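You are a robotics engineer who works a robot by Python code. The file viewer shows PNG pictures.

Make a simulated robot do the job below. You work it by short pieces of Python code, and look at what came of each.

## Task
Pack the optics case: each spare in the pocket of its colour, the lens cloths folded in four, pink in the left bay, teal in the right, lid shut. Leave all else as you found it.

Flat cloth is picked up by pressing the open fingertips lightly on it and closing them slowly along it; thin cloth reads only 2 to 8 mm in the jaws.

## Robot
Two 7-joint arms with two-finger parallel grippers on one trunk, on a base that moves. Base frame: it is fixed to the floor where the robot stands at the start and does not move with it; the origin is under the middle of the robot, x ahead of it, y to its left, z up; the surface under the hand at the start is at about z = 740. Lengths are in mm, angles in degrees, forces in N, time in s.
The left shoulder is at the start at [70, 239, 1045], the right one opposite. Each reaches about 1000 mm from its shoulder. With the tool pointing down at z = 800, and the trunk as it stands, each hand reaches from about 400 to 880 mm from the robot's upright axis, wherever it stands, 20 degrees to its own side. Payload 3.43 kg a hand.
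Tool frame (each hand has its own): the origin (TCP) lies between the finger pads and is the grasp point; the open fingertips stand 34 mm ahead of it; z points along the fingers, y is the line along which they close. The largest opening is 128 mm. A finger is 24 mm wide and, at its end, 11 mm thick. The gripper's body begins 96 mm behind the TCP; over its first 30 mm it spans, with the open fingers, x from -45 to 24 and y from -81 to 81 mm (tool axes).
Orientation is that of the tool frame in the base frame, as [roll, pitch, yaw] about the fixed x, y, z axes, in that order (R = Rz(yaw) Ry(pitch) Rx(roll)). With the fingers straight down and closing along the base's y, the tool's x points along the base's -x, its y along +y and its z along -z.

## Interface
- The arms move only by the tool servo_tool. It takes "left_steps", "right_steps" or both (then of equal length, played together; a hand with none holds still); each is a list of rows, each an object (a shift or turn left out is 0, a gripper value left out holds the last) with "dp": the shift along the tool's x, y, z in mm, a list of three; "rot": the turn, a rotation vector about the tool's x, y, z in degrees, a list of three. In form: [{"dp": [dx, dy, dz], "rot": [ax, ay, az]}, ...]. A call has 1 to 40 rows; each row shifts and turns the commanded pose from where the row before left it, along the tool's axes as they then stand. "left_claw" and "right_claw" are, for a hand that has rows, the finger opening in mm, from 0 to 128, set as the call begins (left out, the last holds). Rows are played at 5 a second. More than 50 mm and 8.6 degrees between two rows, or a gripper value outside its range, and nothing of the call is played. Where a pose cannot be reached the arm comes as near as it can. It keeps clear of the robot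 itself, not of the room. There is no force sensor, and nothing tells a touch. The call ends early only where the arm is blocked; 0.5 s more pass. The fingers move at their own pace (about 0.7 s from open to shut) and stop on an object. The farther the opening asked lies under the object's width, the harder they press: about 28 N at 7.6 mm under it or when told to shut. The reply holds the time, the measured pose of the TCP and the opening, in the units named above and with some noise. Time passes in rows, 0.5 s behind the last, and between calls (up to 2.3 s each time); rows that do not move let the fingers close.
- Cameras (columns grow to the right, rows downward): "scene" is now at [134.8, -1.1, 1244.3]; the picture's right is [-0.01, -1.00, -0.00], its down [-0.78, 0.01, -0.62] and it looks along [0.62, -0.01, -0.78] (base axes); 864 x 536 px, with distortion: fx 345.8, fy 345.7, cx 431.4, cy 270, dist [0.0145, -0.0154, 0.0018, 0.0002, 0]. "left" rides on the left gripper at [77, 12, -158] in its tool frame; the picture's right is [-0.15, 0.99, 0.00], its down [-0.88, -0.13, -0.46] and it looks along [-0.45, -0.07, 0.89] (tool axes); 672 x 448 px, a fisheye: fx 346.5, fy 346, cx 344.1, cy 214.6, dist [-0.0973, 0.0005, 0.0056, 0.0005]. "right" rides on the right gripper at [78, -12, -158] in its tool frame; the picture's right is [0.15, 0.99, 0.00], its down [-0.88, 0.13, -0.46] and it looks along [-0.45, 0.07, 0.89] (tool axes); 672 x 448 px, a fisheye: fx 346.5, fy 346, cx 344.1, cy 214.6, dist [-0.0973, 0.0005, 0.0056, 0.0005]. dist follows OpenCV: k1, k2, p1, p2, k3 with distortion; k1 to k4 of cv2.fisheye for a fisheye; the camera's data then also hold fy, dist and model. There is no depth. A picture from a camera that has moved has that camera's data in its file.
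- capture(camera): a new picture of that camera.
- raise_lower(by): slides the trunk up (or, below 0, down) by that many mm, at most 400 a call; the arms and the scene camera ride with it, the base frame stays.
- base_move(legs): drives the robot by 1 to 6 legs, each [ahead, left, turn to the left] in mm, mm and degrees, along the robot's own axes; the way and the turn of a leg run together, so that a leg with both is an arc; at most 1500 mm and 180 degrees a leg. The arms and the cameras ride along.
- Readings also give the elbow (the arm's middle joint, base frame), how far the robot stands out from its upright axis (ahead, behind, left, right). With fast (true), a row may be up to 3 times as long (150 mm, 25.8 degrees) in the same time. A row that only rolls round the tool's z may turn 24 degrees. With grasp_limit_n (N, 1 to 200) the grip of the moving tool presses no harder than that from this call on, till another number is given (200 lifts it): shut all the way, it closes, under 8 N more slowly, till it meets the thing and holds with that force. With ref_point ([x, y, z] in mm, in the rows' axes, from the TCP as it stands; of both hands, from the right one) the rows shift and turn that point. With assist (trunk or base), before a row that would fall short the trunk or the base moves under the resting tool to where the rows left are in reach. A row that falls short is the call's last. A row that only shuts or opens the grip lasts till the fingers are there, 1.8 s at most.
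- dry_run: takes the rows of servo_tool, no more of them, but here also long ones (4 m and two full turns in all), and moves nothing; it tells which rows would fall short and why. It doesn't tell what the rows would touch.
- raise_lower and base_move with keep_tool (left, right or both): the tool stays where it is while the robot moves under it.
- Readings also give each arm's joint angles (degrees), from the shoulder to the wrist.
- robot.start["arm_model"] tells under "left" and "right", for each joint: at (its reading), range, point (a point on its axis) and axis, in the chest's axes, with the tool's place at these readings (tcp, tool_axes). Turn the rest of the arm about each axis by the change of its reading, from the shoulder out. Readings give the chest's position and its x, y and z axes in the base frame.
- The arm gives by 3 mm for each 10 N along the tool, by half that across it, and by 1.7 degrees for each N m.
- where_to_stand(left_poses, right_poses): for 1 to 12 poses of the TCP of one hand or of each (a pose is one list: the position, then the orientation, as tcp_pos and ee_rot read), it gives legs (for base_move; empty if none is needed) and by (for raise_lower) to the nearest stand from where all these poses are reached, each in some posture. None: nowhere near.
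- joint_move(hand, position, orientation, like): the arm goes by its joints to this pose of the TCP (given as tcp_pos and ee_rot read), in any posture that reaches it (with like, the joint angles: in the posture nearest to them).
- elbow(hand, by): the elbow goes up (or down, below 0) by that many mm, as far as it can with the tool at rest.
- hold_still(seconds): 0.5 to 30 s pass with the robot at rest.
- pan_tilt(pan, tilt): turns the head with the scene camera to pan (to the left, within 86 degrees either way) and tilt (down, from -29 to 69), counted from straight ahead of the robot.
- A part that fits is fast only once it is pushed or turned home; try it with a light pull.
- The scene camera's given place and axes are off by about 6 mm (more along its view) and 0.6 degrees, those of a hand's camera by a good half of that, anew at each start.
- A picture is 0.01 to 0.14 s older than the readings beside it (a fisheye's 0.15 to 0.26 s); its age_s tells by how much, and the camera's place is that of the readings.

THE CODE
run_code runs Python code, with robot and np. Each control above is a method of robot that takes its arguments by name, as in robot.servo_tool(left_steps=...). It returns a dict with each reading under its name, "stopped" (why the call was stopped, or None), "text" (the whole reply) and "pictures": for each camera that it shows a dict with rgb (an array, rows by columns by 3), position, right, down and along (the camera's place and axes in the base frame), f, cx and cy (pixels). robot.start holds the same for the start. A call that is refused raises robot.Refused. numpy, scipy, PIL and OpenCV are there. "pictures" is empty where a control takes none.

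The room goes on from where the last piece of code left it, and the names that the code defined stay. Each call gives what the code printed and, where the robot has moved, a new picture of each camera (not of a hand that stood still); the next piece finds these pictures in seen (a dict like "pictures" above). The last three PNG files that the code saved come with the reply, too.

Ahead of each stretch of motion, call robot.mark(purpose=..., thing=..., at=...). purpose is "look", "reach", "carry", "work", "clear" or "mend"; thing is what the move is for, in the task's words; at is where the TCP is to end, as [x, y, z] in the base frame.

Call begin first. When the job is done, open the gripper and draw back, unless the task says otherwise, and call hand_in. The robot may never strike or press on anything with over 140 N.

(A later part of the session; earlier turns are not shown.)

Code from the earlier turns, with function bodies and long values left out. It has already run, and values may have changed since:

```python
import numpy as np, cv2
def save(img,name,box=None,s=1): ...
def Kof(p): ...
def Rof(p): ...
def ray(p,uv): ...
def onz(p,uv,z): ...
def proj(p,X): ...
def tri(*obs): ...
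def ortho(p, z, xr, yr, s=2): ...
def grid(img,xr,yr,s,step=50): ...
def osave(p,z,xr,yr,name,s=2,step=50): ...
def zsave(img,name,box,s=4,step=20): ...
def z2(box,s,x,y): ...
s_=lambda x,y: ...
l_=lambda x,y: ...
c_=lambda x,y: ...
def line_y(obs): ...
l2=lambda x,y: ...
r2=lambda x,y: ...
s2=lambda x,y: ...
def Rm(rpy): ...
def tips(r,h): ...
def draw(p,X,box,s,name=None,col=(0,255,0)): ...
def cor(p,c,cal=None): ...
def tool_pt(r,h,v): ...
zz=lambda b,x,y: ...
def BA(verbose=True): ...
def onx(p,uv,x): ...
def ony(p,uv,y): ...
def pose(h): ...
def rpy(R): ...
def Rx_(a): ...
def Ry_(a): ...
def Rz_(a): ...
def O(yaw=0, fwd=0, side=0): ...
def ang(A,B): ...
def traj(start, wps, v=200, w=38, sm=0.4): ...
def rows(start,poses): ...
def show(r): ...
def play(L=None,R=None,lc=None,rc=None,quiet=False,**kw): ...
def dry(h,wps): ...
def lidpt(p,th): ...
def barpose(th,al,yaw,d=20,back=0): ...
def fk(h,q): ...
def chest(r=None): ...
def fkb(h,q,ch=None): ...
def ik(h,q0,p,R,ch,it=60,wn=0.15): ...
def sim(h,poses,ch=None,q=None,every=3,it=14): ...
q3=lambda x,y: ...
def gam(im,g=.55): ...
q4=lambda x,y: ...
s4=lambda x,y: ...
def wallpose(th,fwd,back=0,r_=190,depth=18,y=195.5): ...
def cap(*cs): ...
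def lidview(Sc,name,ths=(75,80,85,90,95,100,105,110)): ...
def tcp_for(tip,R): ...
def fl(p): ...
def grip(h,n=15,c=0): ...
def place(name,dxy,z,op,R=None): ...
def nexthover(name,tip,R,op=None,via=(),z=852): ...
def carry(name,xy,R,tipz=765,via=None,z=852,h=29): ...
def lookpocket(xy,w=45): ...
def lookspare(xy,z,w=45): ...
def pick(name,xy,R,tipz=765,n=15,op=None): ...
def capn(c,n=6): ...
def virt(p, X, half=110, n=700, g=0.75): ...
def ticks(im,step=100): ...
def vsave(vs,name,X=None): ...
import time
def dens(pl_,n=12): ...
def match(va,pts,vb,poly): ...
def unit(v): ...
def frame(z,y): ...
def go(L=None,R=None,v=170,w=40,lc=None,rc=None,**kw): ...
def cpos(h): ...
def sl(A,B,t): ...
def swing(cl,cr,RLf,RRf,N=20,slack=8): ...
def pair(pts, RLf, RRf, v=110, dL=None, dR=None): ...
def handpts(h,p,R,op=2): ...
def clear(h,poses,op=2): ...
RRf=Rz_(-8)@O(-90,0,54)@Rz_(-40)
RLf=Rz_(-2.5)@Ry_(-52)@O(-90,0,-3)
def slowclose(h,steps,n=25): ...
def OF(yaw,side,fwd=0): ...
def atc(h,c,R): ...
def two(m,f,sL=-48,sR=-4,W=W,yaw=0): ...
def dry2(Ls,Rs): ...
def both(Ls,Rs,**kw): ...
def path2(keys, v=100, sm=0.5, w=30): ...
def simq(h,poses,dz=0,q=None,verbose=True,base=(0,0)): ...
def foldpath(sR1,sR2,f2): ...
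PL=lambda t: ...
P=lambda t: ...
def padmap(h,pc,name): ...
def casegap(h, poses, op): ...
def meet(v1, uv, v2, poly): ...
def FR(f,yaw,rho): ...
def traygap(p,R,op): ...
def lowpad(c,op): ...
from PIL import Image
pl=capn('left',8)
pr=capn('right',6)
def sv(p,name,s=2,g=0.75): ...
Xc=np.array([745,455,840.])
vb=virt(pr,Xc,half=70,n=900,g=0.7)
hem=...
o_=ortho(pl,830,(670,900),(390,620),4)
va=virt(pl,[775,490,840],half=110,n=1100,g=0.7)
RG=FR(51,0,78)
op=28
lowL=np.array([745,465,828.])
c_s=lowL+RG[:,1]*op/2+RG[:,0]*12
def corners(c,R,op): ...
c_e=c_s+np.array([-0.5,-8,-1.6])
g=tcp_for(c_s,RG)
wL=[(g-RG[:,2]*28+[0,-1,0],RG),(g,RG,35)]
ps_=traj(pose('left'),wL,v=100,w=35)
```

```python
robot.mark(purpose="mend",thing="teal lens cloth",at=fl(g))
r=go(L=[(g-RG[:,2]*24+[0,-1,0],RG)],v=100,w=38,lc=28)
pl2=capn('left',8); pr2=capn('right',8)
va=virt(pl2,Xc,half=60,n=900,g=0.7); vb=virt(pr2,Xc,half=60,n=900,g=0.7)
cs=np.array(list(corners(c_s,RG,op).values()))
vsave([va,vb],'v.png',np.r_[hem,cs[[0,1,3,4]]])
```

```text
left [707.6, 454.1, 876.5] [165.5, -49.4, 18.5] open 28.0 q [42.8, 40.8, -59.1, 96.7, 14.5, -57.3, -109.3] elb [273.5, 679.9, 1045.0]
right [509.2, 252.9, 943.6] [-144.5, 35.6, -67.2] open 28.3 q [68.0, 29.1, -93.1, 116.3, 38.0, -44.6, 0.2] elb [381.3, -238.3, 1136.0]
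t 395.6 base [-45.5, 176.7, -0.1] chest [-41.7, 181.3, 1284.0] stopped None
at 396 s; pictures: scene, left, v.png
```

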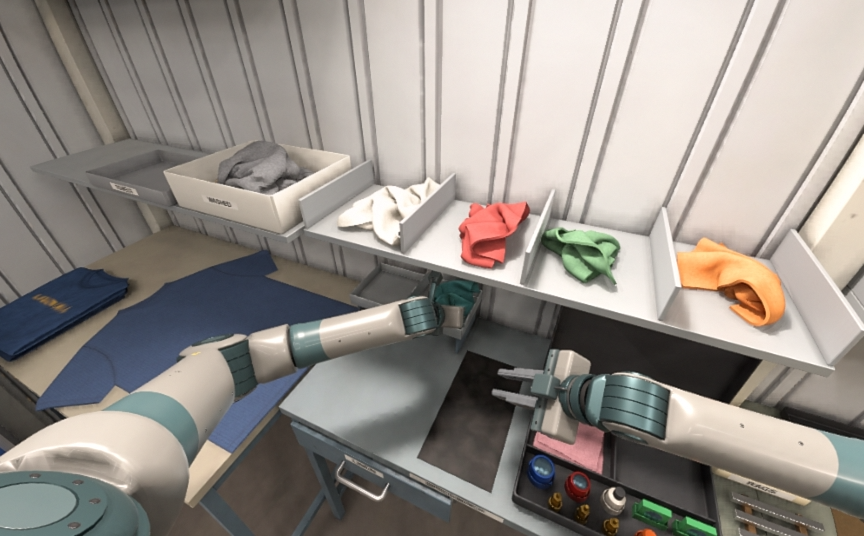

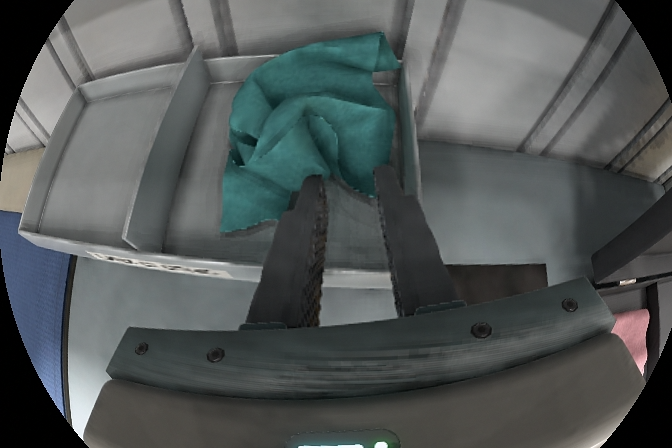

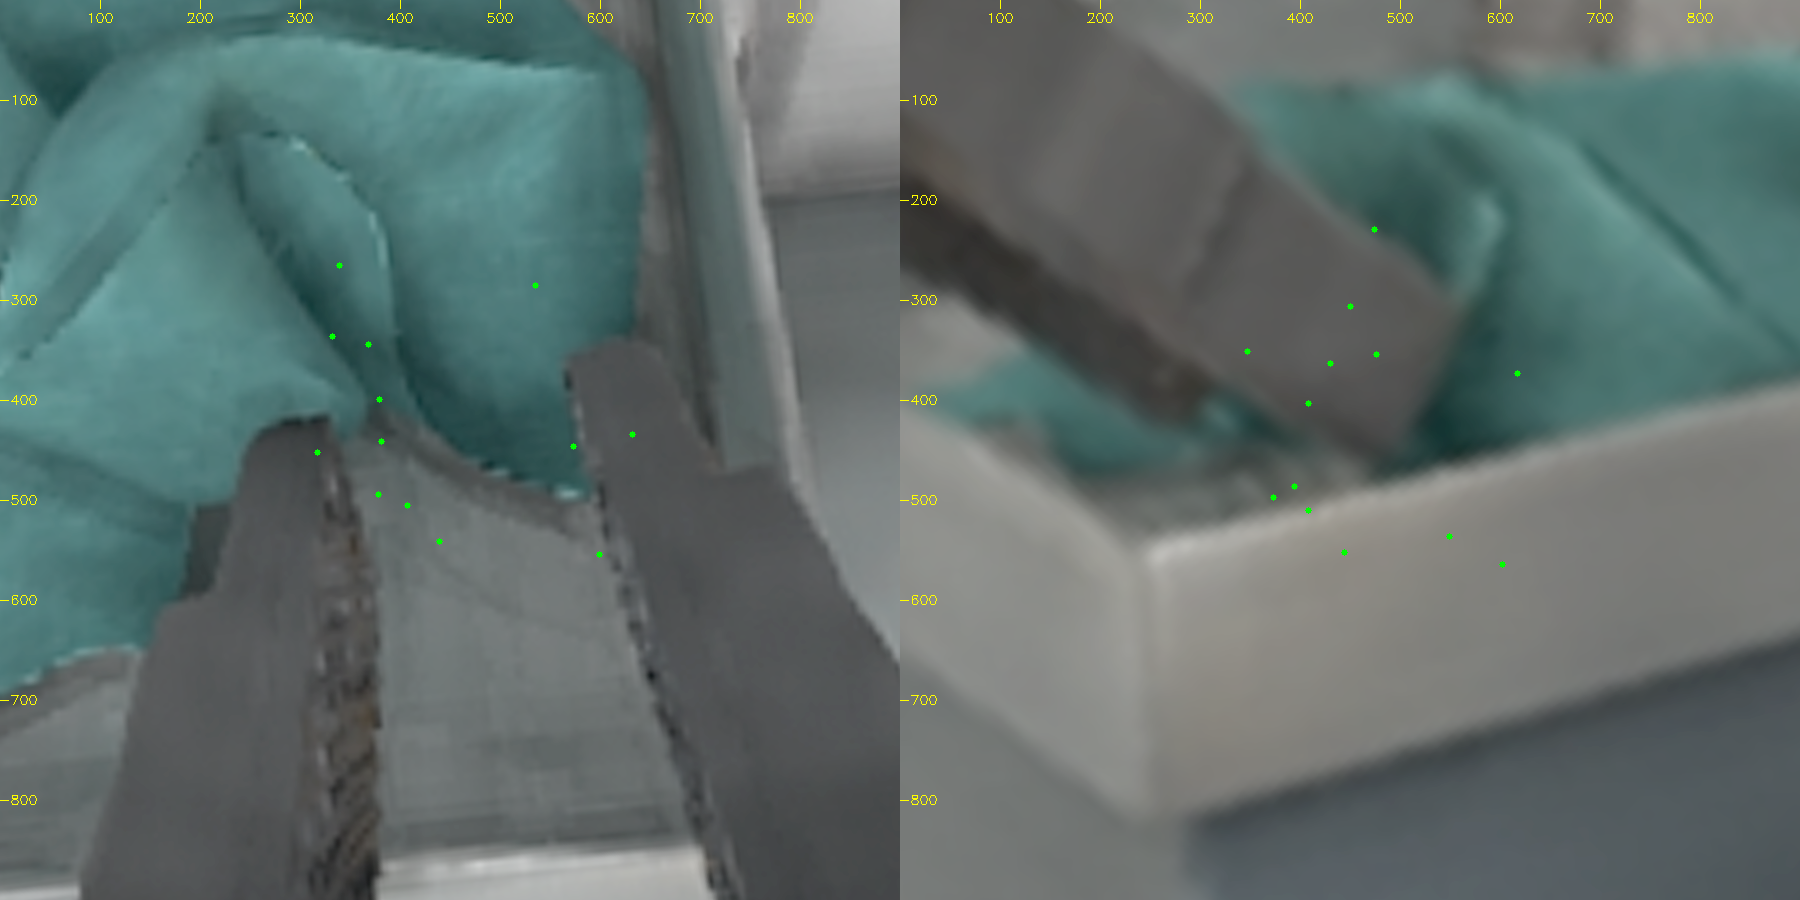

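```python
o1=ortho(pl,832,(690,860),(400,580),5); o2=ortho(pl2,832,(690,860),(400,580),5)
Image.fromarray(np.hstack([grid(gam(o,.65),(690,860),(400,580),5,step=20) for o in(o1,o2)])).save('o.png')
ps2=capn('scene',10)
v1=virt(pr,[760,470,850],half=80,n=640,g=0.7); v2=virt(pr2,[760,470,850],half=80,n=640,g=0.7); v3=virt(ps2,[760,470,850],half=80,n=640,g=0.7)
vsave([v1,v2,v3],'v.png')
p,R=pose('left'); print(corners(p+34*R[:,2],R,28), pl2['position'])
```

```text
{'Llow': array([724.8, 465.2, 843.7]), 'Lup': array([739.6, 470.1, 861.9]), 'Lout': array([723.4, 475.9, 841.9]), 'Rlow': array([728.4, 437.8, 848.2]), 'Rup': array([743.2, 442.7, 866.5]), 'Rout': array([729.8, 427. , 850. ])} [ 641.4  460.5 1028.2]
at 396 s; pictures: o.png, v.png
```

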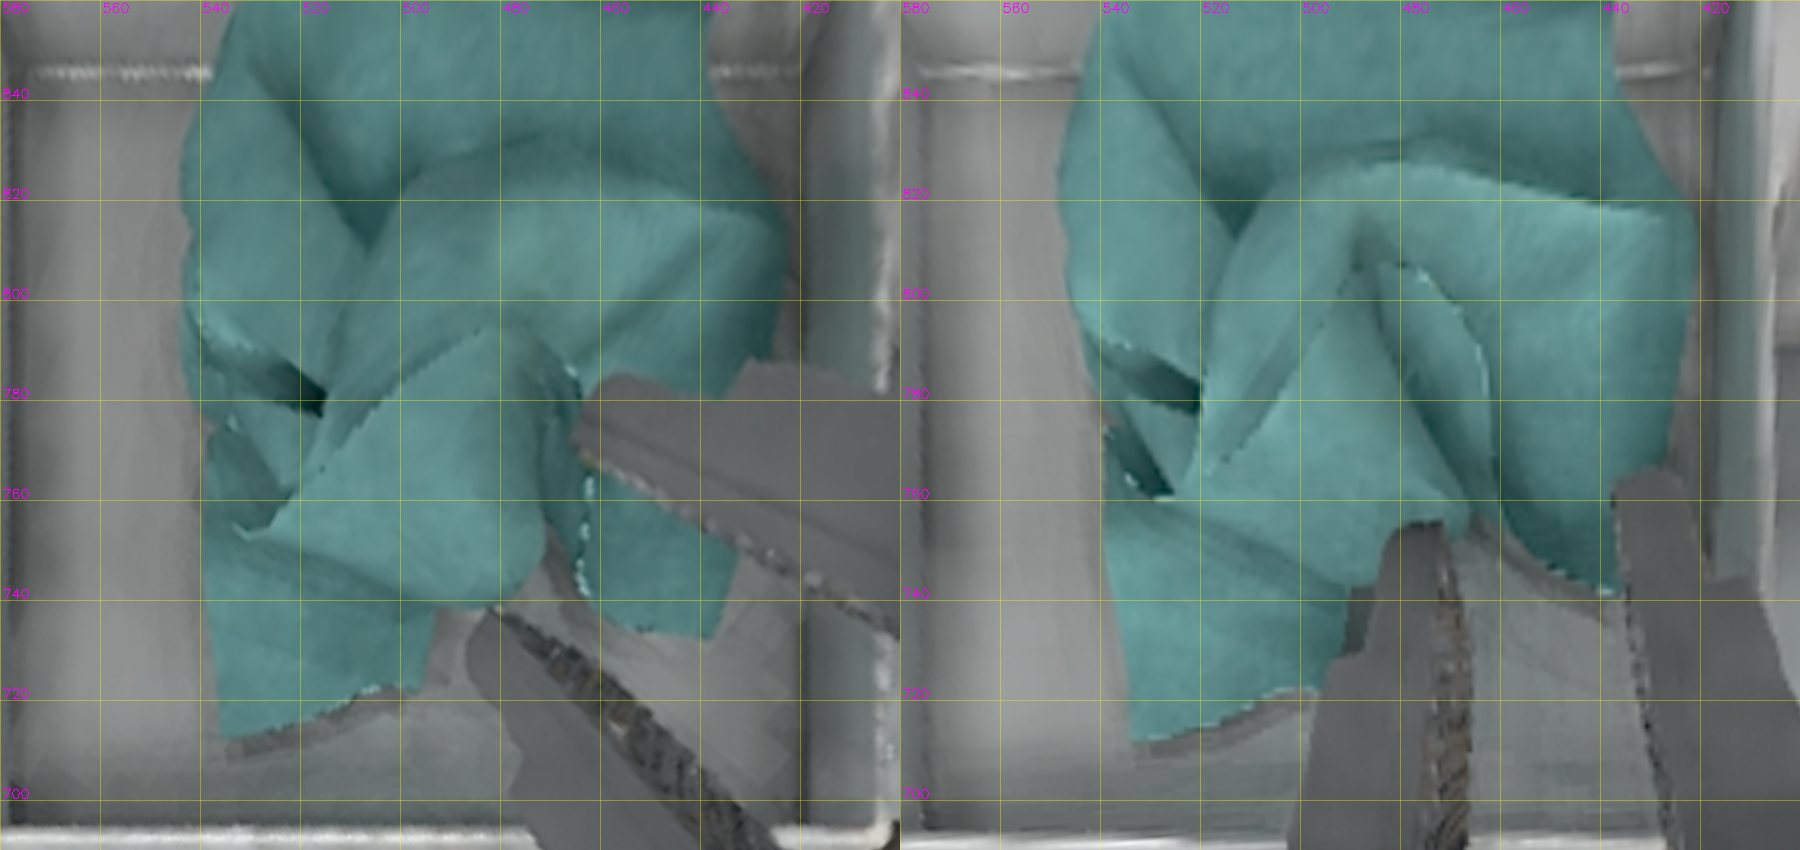

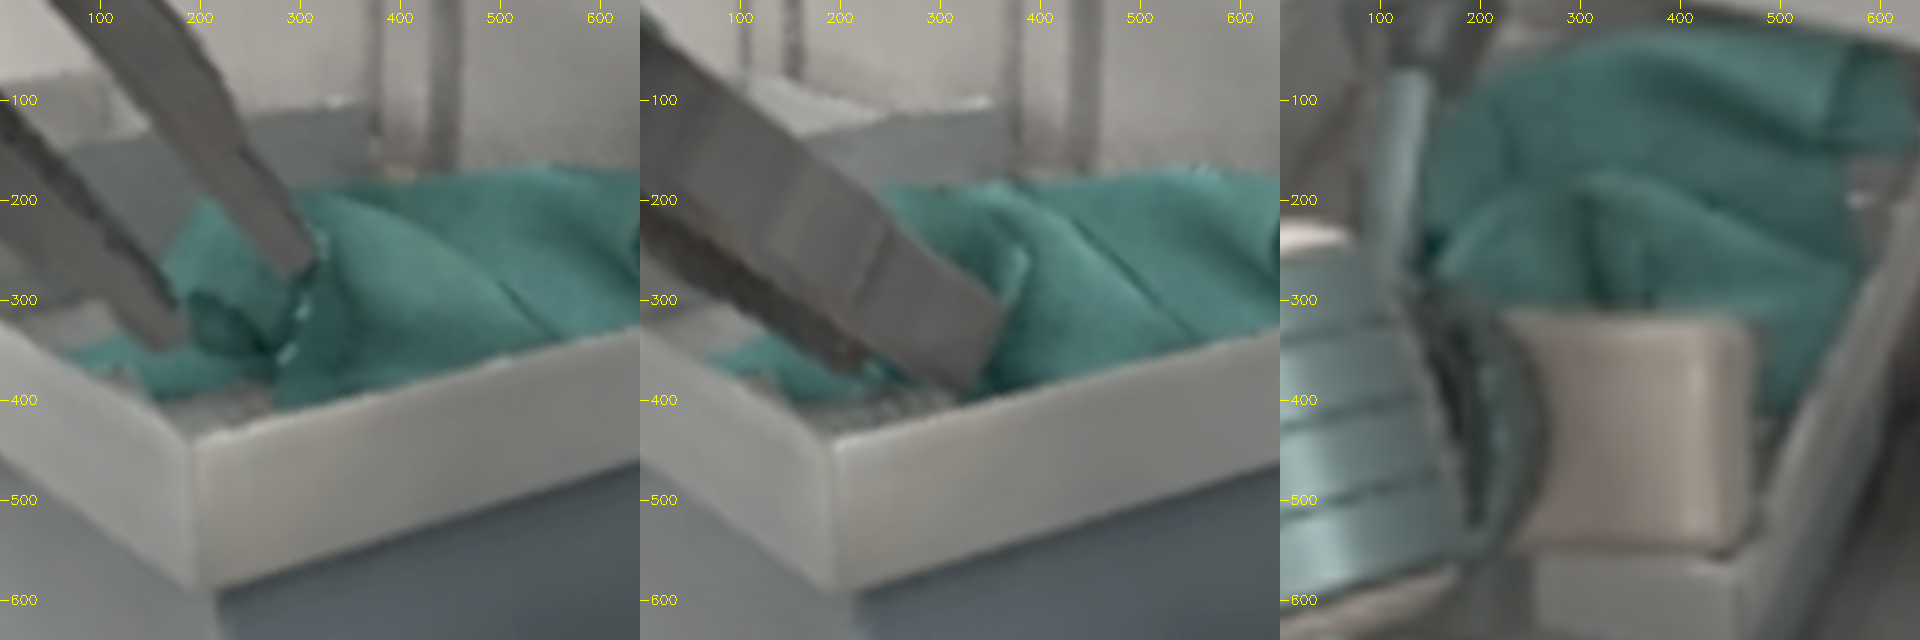

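```python
XB=np.array([725,515,832.])
va=virt(pl2,XB,half=50,n=640,g=0.65); vb=virt(pr2,XB,half=50,n=640,g=0.65); vc=virt(pl,XB,half=50,n=640,g=0.65)
vsave([va,vb,vc],'v.png')
```

```text
at 396 s; pictures: v.png
```

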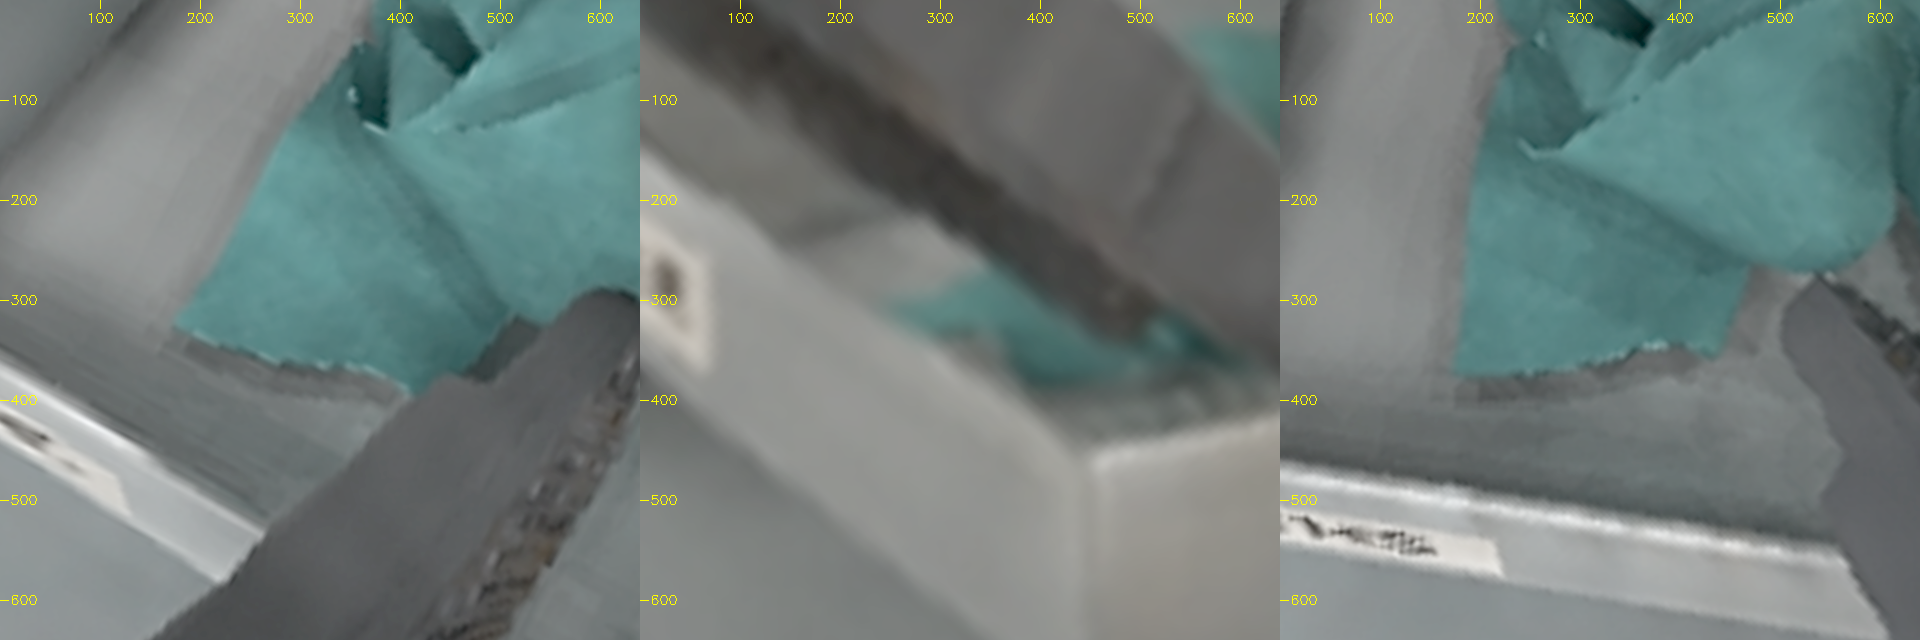

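```python
for nm,a,b,c in [('B',(175,325),(240,310),(175,373)),('arch',(378,372),(335,335),(378,345)),('end',(410,392),(388,380),(435,357))]:
    print(nm,tri((va,a),(vb,b)),tri((vc,c),(vb,b)),tri((va,a),(vc,c)),tri((va,a),(vb,b),(vc,c)))
print(meet(va,(240,212),vb,[(240,305),(300,290),(350,265)]))
print(meet(va,(470,355),vb,[(390,380),(470,385),(560,370)]))
# tray rim corner check
print(tri((virt(pl,[692,413,853],half=30,n=300),(150,150)),(virt(pr,[692,413,853],half=30,n=300),(150,150))))
w1=virt(pl,[692,413,853],half=30,n=500); w2=virt(pr,[692,413,853],half=30,n=500); w3=virt(pl2,[692,575,840],half=30,n=500)
vsave([w1,w2,w3],'v.png',[[692,413,853],[694,578,825],[694,578,853]])
```

```text
B (array([716.7, 533.6, 828.4]), [3.6, 3.6]) (array([717.8, 535.4, 827.3]), [3.4, 3.4]) (array([715.8, 537.1, 822.4]), [0.4, 0.4]) (array([716.3, 535.1, 827.3]), [2.6, 4.7, 2.2])
arch (array([721. , 502.2, 834.5]), [0.3, 0.3]) (array([722. , 505.3, 833.1]), [0.3, 0.3]) (array([728.5, 505.8, 817.4]), [0.1, 0.1]) (array([721.7, 504. , 833.4]), [1.6, 0.3, 1.4])
end (array([725.5, 497.2, 827.5]), [1.4, 1.4]) (array([724.8, 495.9, 827.9]), [1.4, 1.4]) (array([721.3, 496.5, 833.4]), [0.3, 0.3]) (array([724.6, 496.6, 827.7]), [1.2, 1.9, 1.1])
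(array([736. , 537.9, 828.7]), np.float64(1.0))
(array([734.8, 493.1, 827.2]), np.float64(1.2))
(array([692., 413., 853.]), [0.0, 0.0])
at 396 s; pictures: v.png
```

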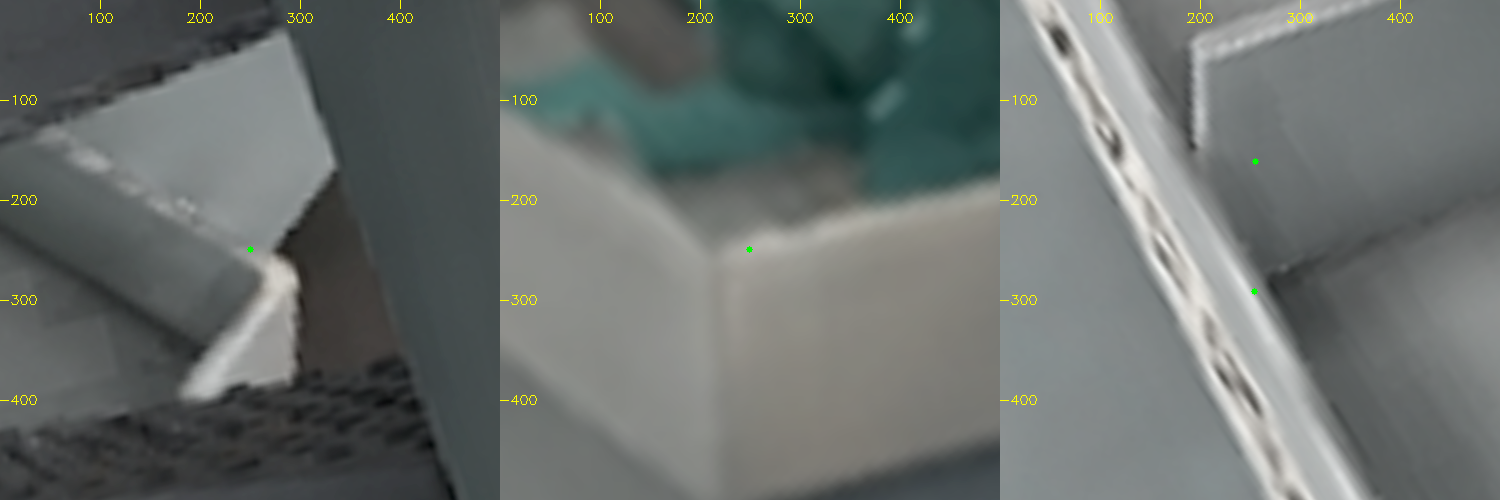

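```python
RG=FR(45,0,90); op=36
c_s=np.array([731,508,825.5])+RG[:,0]*12
print(c_s,corners(c_s,RG,op))
g=tcp_for(c_s,RG)
p,R=pose('left')
wL=[(p+[-12,3,1],sl(R,RG,.2)),(tcp_for([721,506,855],RG),RG),(g-RG[:,2]*9,RG,60),(g,RG,25)]
ps_=traj(pose('left'),wL,v=90,w=35)
clear('left',ps_,op); print(min(traygap(p,R,op) for p,R in ps_[:-3]))
robot.mark(purpose="reach",thing="teal lens cloth",at=fl(g))
r=go(L=wL,v=90,w=35,lc=op)
pl3=capn('left',8); pr3=capn('right',8)
va=virt(pl3,XB,half=50,n=800,g=0.65); vb=virt(pr3,XB,half=50,n=800,g=0.65)
vsave([va,vb],'v.png')
p,R=pose('left'); print(corners(p+34*R[:,2],R,op))
```

```text
[739.5 508.  834. ] {'Llow': array([731. , 526. , 825.5]), 'Lup': array([748. , 526. , 842.5]), 'Lout': array([731. , 537. , 825.5]), 'Rlow': array([731. , 490. , 825.5]), 'Rup': array([748. , 490. , 842.5]), 'Rout': array([731. , 479. , 825.5])}
left lowest {'tip': 825, 'step': 855, 'body': 892, 'cam': 1002, 'wrist': 976} shelf gap 21
(np.float64(4.7), [695.0, 491.0, 859.0])
left [714.4, 506.8, 860.1] [-179.8, -45.1, -0.3] open 36.0 q [47.2, 44.7, -63.4, 90.9, 25.4, -53.1, -125.9] elb [271.0, 696.5, 1075.6]
right [509.2, 253.4, 943.8] [-144.5, 35.6, -67.2] open 28.3 q [68.0, 29.0, -93.1, 116.3, 38.0, -44.5, 0.2] elb [381.3, -238.3, 1136.0]
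t 397.6 base [-45.5, 176.7, -0.1] chest [-42.0, 181.5, 1284.3] stopped None
{'Llow': array([730.1, 524.8, 827.6]), 'Lup': array([747. , 524.7, 844.6]), 'Lout': array([730.1, 535.8, 827.7]), 'Rlow': array([730. , 488.8, 827.6]), 'Rup': array([746.9, 488.7, 844.6]), 'Rout': array([729.9, 477.8, 827.5])}
at 398 s; pictures: scene, left, v.png
```

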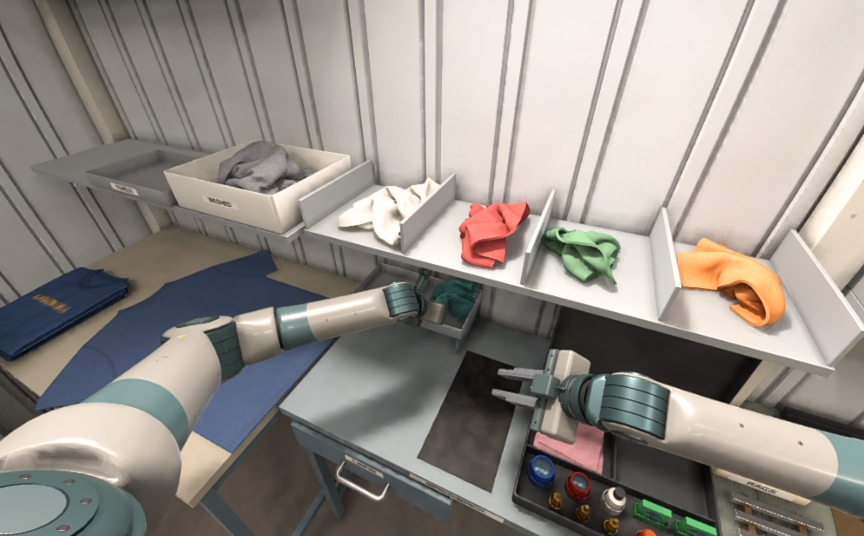

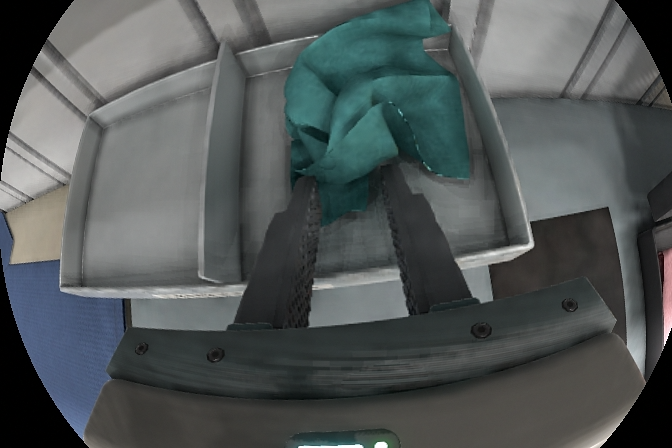

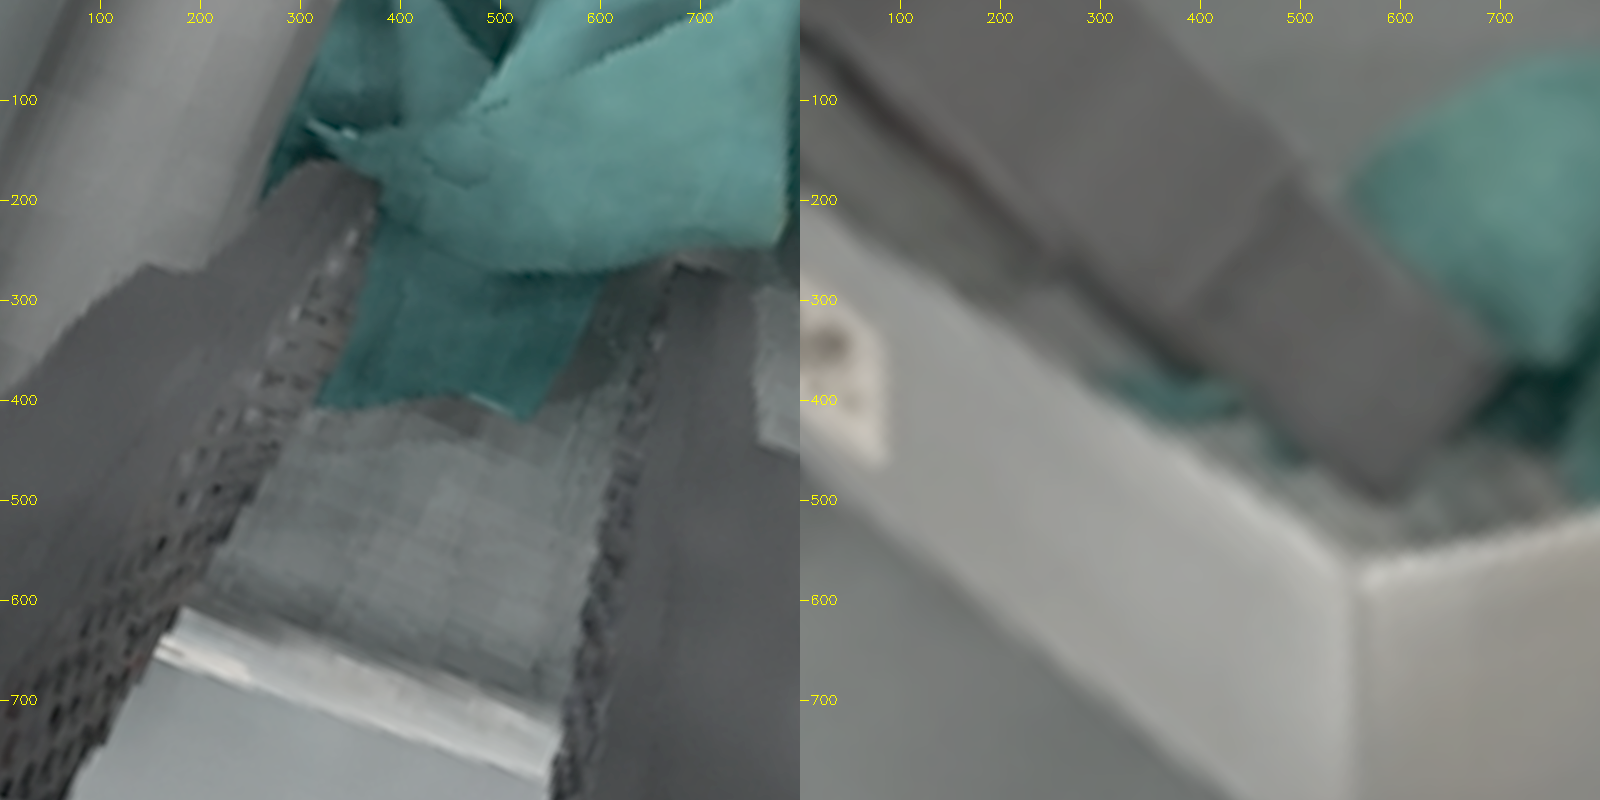

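```python
robot.mark(purpose="reach",thing="teal lens cloth",at=[709,507,857.5])
p0,_=pose('left')
for cl,dp in [(36,[-.5,0,-2.8]),(27,[-2,0,-2.8]),(18,[-4,0,-2.8])]:
    p,R=pose('left')
    r=play(L=[(p0+dp,RG)],lc=cl,grasp_limit_n=25,quiet=True); print(r['left_tcp_pos'],r['left_opening'])
pl4=capn('left',6); pr4=capn('right',6)
va=virt(pl4,XB,half=50,n=800,g=0.65); vb=virt(pr4,XB,half=50,n=800,g=0.65)
vsave([va,vb],'v.png')
```

```text
[714.1, 506.6, 859.6] 36.3
[714.5, 505.7, 860.4] 27.2
[710.3, 505.2, 858.9] 18.5
at 400 s; pictures: scene, left, v.png
```

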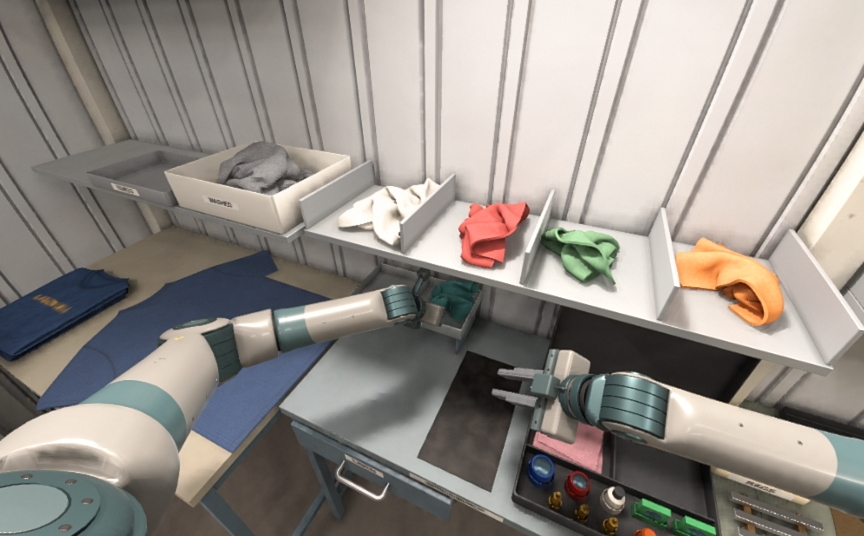

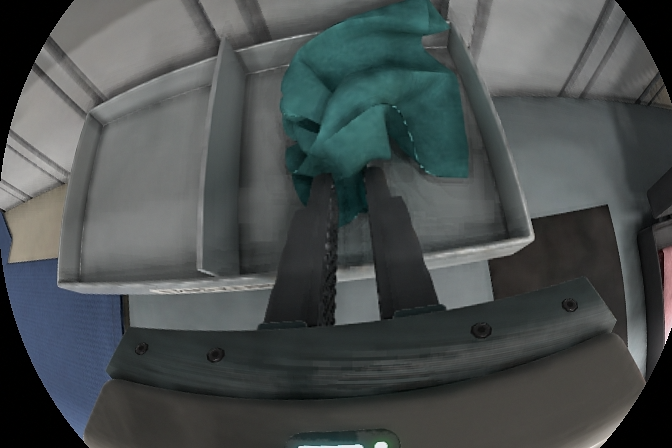

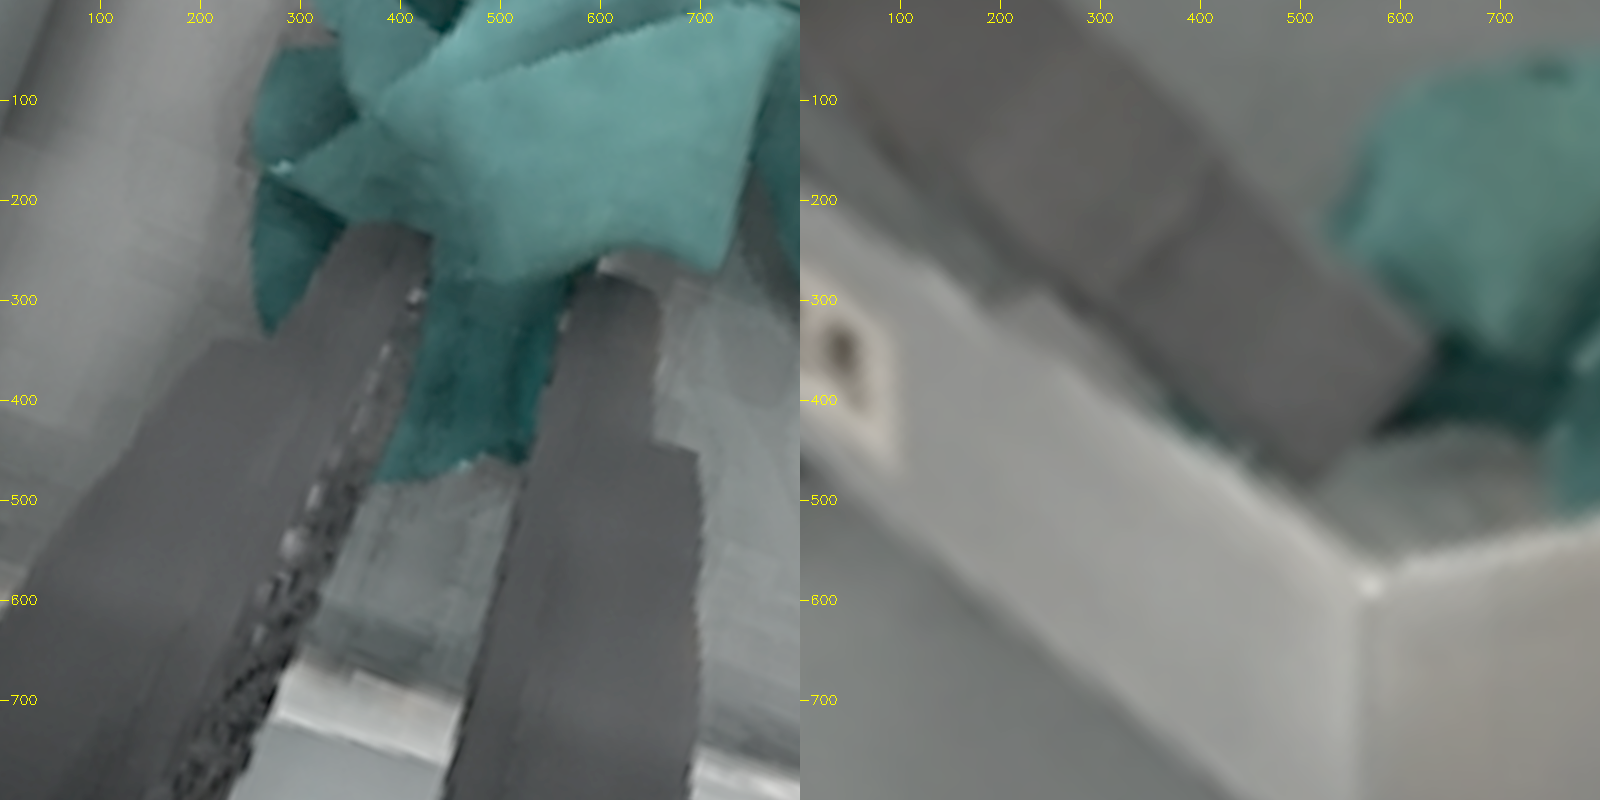

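```python
for cl,dp in [(9,[-1,0,-1.2]),(0,[0,0,-.8])]:
    p,R=pose('left')
    r=play(L=[(p+dp,RG)]*(1 if cl else 2),lc=cl,grasp_limit_n=25,quiet=True); print(r['left_tcp_pos'],r['left_opening'])
pl4=capn('left',6); pr4=capn('right',6)
va=virt(pl4,XB,half=50,n=800,g=0.65); vb=virt(pr4,XB,half=50,n=800,g=0.65)
vsave([va,vb],'v.png')
```

```text
[710.6, 506.0, 860.3] 9.3
[710.6, 506.3, 860.3] 2.4
at 402 s; pictures: scene, left, v.png
```

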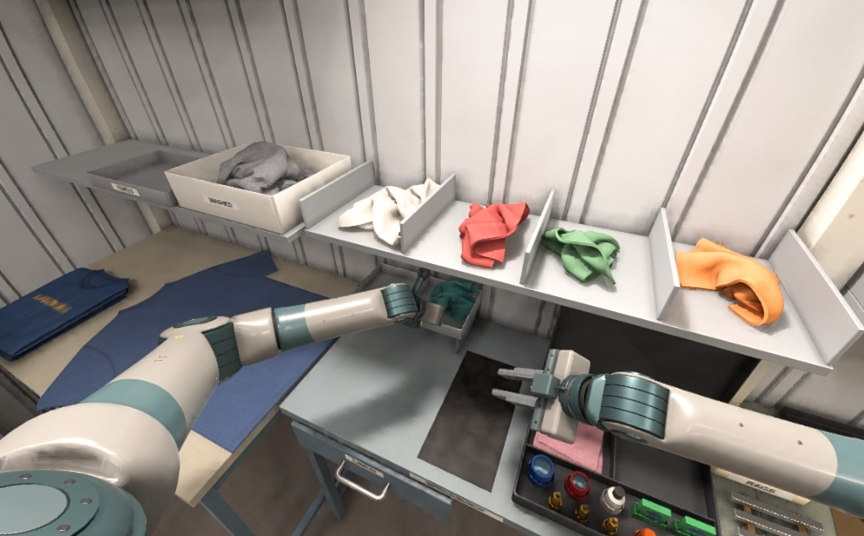

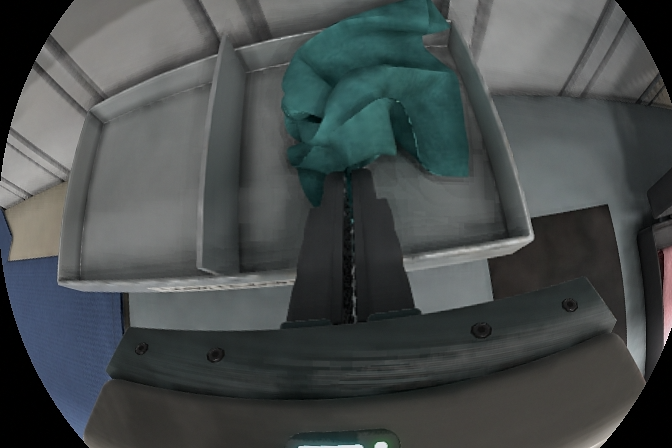

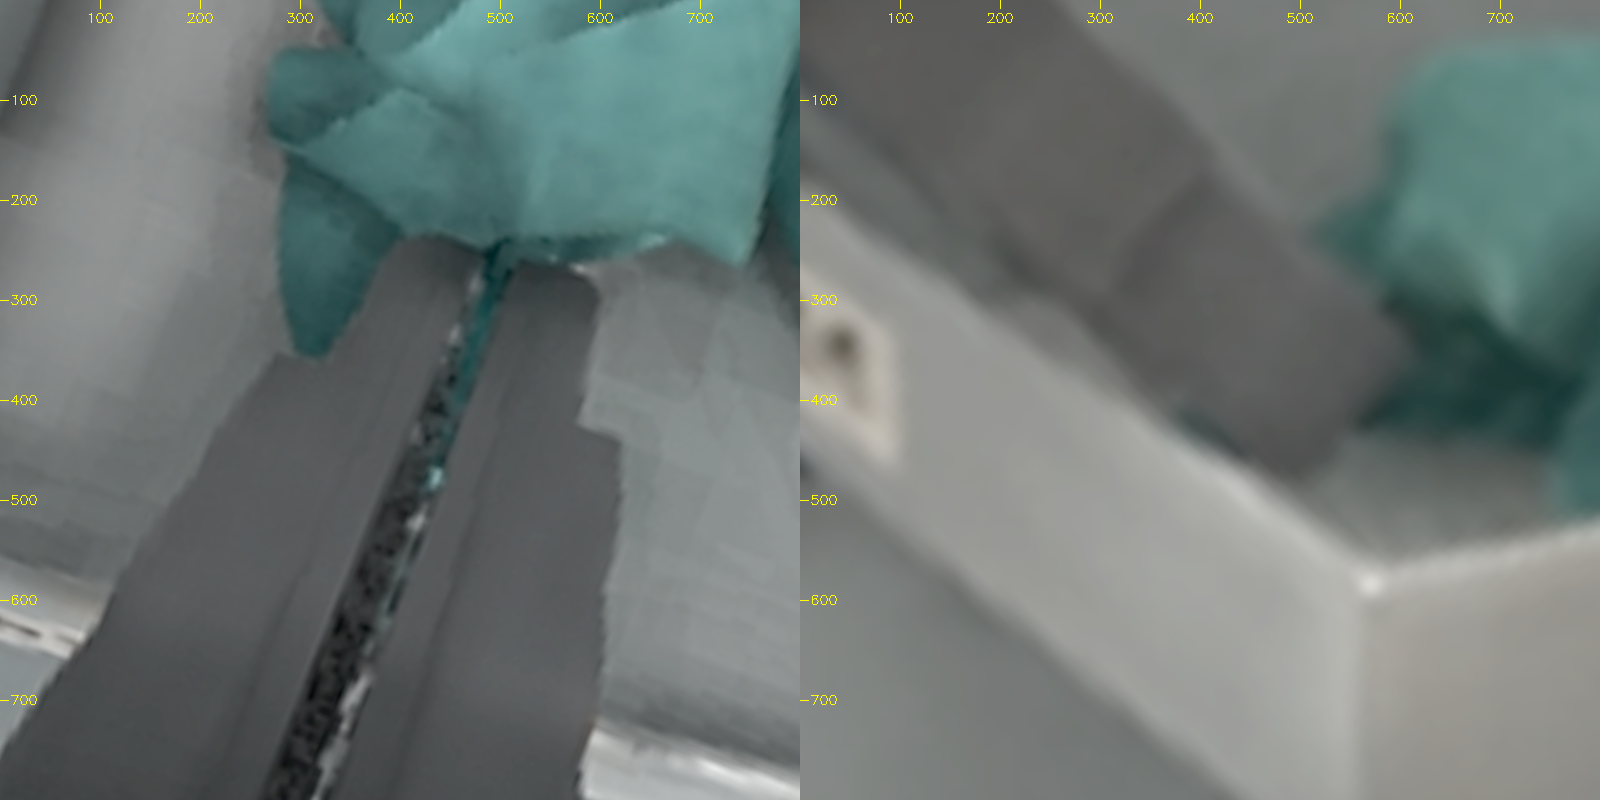

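```python
RH=OF(-90,-40,45)
def T_(tip,R,*a): return (tcp_for(tip,R),R)+a
wL=[T_([716,506,862],FR(49,0,88),70),T_([662,505,935],FR(62,-4,66),130),T_([575,503,1010],FR(66,-18,38)),T_([515,500,1068],sl(FR(66,-18,38),RH,.65)),T_([490,500,1092],RH)]
ps_=traj(pose('left'),wL,v=150,w=38)
print(len(ps_)); clear('left',ps_,2); print(min(traygap(p,R,2) for p,R in ps_[1:]))
print(robot.dry_run(left_steps=rows(pose('left'),ps_))['text'])
_=simq('left',ps_[::4]+[ps_[-1]])
print(RLf,RRf)
```

```text
20
left lowest {'tip': 830, 'step': 860, 'body': 896, 'cam': 1007, 'wrist': 980} shelf gap 5
(np.float64(7.2), [694.0, 518.0, 861.0])
every row is in reach
l [708. 506. 863.] q [  55.   47.  -76.   91.   26.  -49. -117.] err 0 0 elb [ 283.  711. 1111.] wr [ 540.  507. 1029.]
l [662. 507. 917.] q [ 49.  55. -71. 107.  12. -51. -97.] err 0 0 elb [ 234.  752. 1115.] wr [ 468.  516. 1052.]
l [582. 510. 993.] q [ 38.  67. -60. 124.   7. -44. -71.] err 0 0 elb [ 151.  804. 1144.] wr [ 376.  555. 1098.]
l [ 523.  515. 1051.] q [ 38.  80. -55. 132.  31. -33. -59.] err 0 0 elb [  99.  837. 1217.] wr [ 337.  601. 1169.]
l [ 486.  519. 1094.] q [ 45.  87. -55. 129.  82. -28. -74.] err 0 0 elb [  68.  846. 1266.] wr [ 339.  648. 1226.]
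l [ 472.  522. 1110.] q [ 45.  89. -53. 126. 108. -29. -85.] err 0 0 elb [  57.  848. 1278.] wr [ 344.  674. 1238.]
[[ 0.1  0.6  0.8]
 [ 1.  -0.  -0.1]
 [-0.   0.8 -0.6]] [[-0.6  0.8  0.1]
 [ 0.5  0.3  0.8]
 [ 0.6  0.5 -0.6]]
at 402 s; pictures: scene
```

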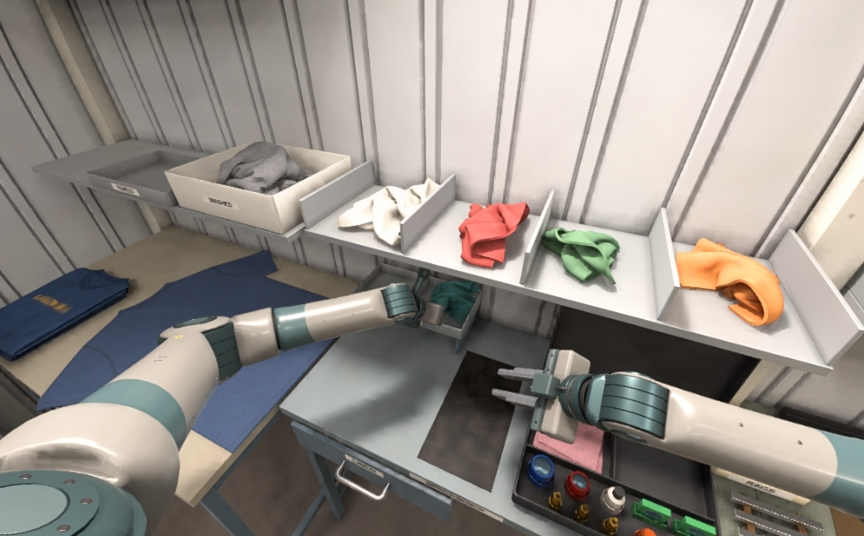

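```python
wL=[T_([716,506,858],FR(51,0,86),70),T_([655,505,915],FR(64,-4,60),130),T_([570,503,1000],FR(66,-18,36)),T_([515,500,1066],sl(FR(66,-18,36),RH,.65)),T_([490,500,1092],RH)]
ps_=traj(pose('left'),wL,v=140,w=38)
clear('left',ps_,2); print(min(traygap(p,R,2) for p,R in ps_[1:]))
robot.mark(purpose="carry",thing="teal lens cloth",at=fl(wL[-1][0]))
r=go(L=wL,v=140,w=38)
time.sleep(0)
pl5=capn('left',4); pr5=capn('right',4); ps5=capn('scene',4)
print(pl5['var'],pr5['var'],ps5['var'])
XH=[490,490,930]
vsave([virt(q,XH,half=200,n=640,g=0.7) for q in(pl5,ps5,pr5)],'v.png')
```

```text
left lowest {'tip': 830, 'step': 860, 'body': 895, 'cam': 1006, 'wrist': 979} shelf gap 15
(np.float64(3.7), [695.0, 518.0, 858.0])
STOPPED time: 403.3
left_tcp_pos: [687.2, 507.2, 870.0]
left_ee_rot: [172.1, -50.5, 9.8]
left_opening: 2.7
left_joint angles: [40.8, 47.6, -59.2, 98.7, 16.1, -52.3, -114.5]
left_elbow: [237.3, 716.7, 1063.6]
right_tcp_pos: [510.8, 251.8, 945.2]
right_ee_rot: [-144.6, 35.6, -67.3]
right_opening: 28.3
right_joint angles: [68.1, 29.1, -93.1, 116.3, 38.2, -44.5, 0.1]
right_elbow: [381.3, -238.3, 1136.0]
left joints allow a turn about the tool's z of: [130.0, -230.0]
trunk travel left (down, up): [-766.0, 174.0]
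robot x, y, heading: [-45.8, 176.7, -0.1]
stands out: [769.0, 299.0, 624.0, 485.0]
chest position: [-43.4, 182.1, 1286.0]
chest axes: [[1.0, -0.0016, -0.0037], [0.0016, 1.0, -0.0008], [0.0037, 0.0008, 1.0]]
head pan, tilt: [24.1, 36.0]
stopped in row 5 (left hand): the arm was blocked; the commanded pose is now the measured one
left [687.2, 507.2, 870.0] [172.1, -50.5, 9.8] open 2.7 q [40.8, 47.6, -59.2, 98.7, 16.1, -52.3, -114.5] elb [237.3, 716.7, 1063.6]
right [510.8, 251.8, 945.2] [-144.6, 35.6, -67.3] open 28.3 q [68.1, 29.1, -93.1, 116.3, 38.2, -44.5, 0.1] elb [381.3, -238.3, 1136.0]
t 403.3 base [-45.8, 176.7, -0.1] chest [-43.4, 182.1, 1286.0] stopped stopped in row 5 (left hand): the arm was blocked; the commanded pose is now the measured one
11.34548721832483 0.9619096336451247 0.8025699051041091
at 403 s; pictures: scene, left, v.png
```

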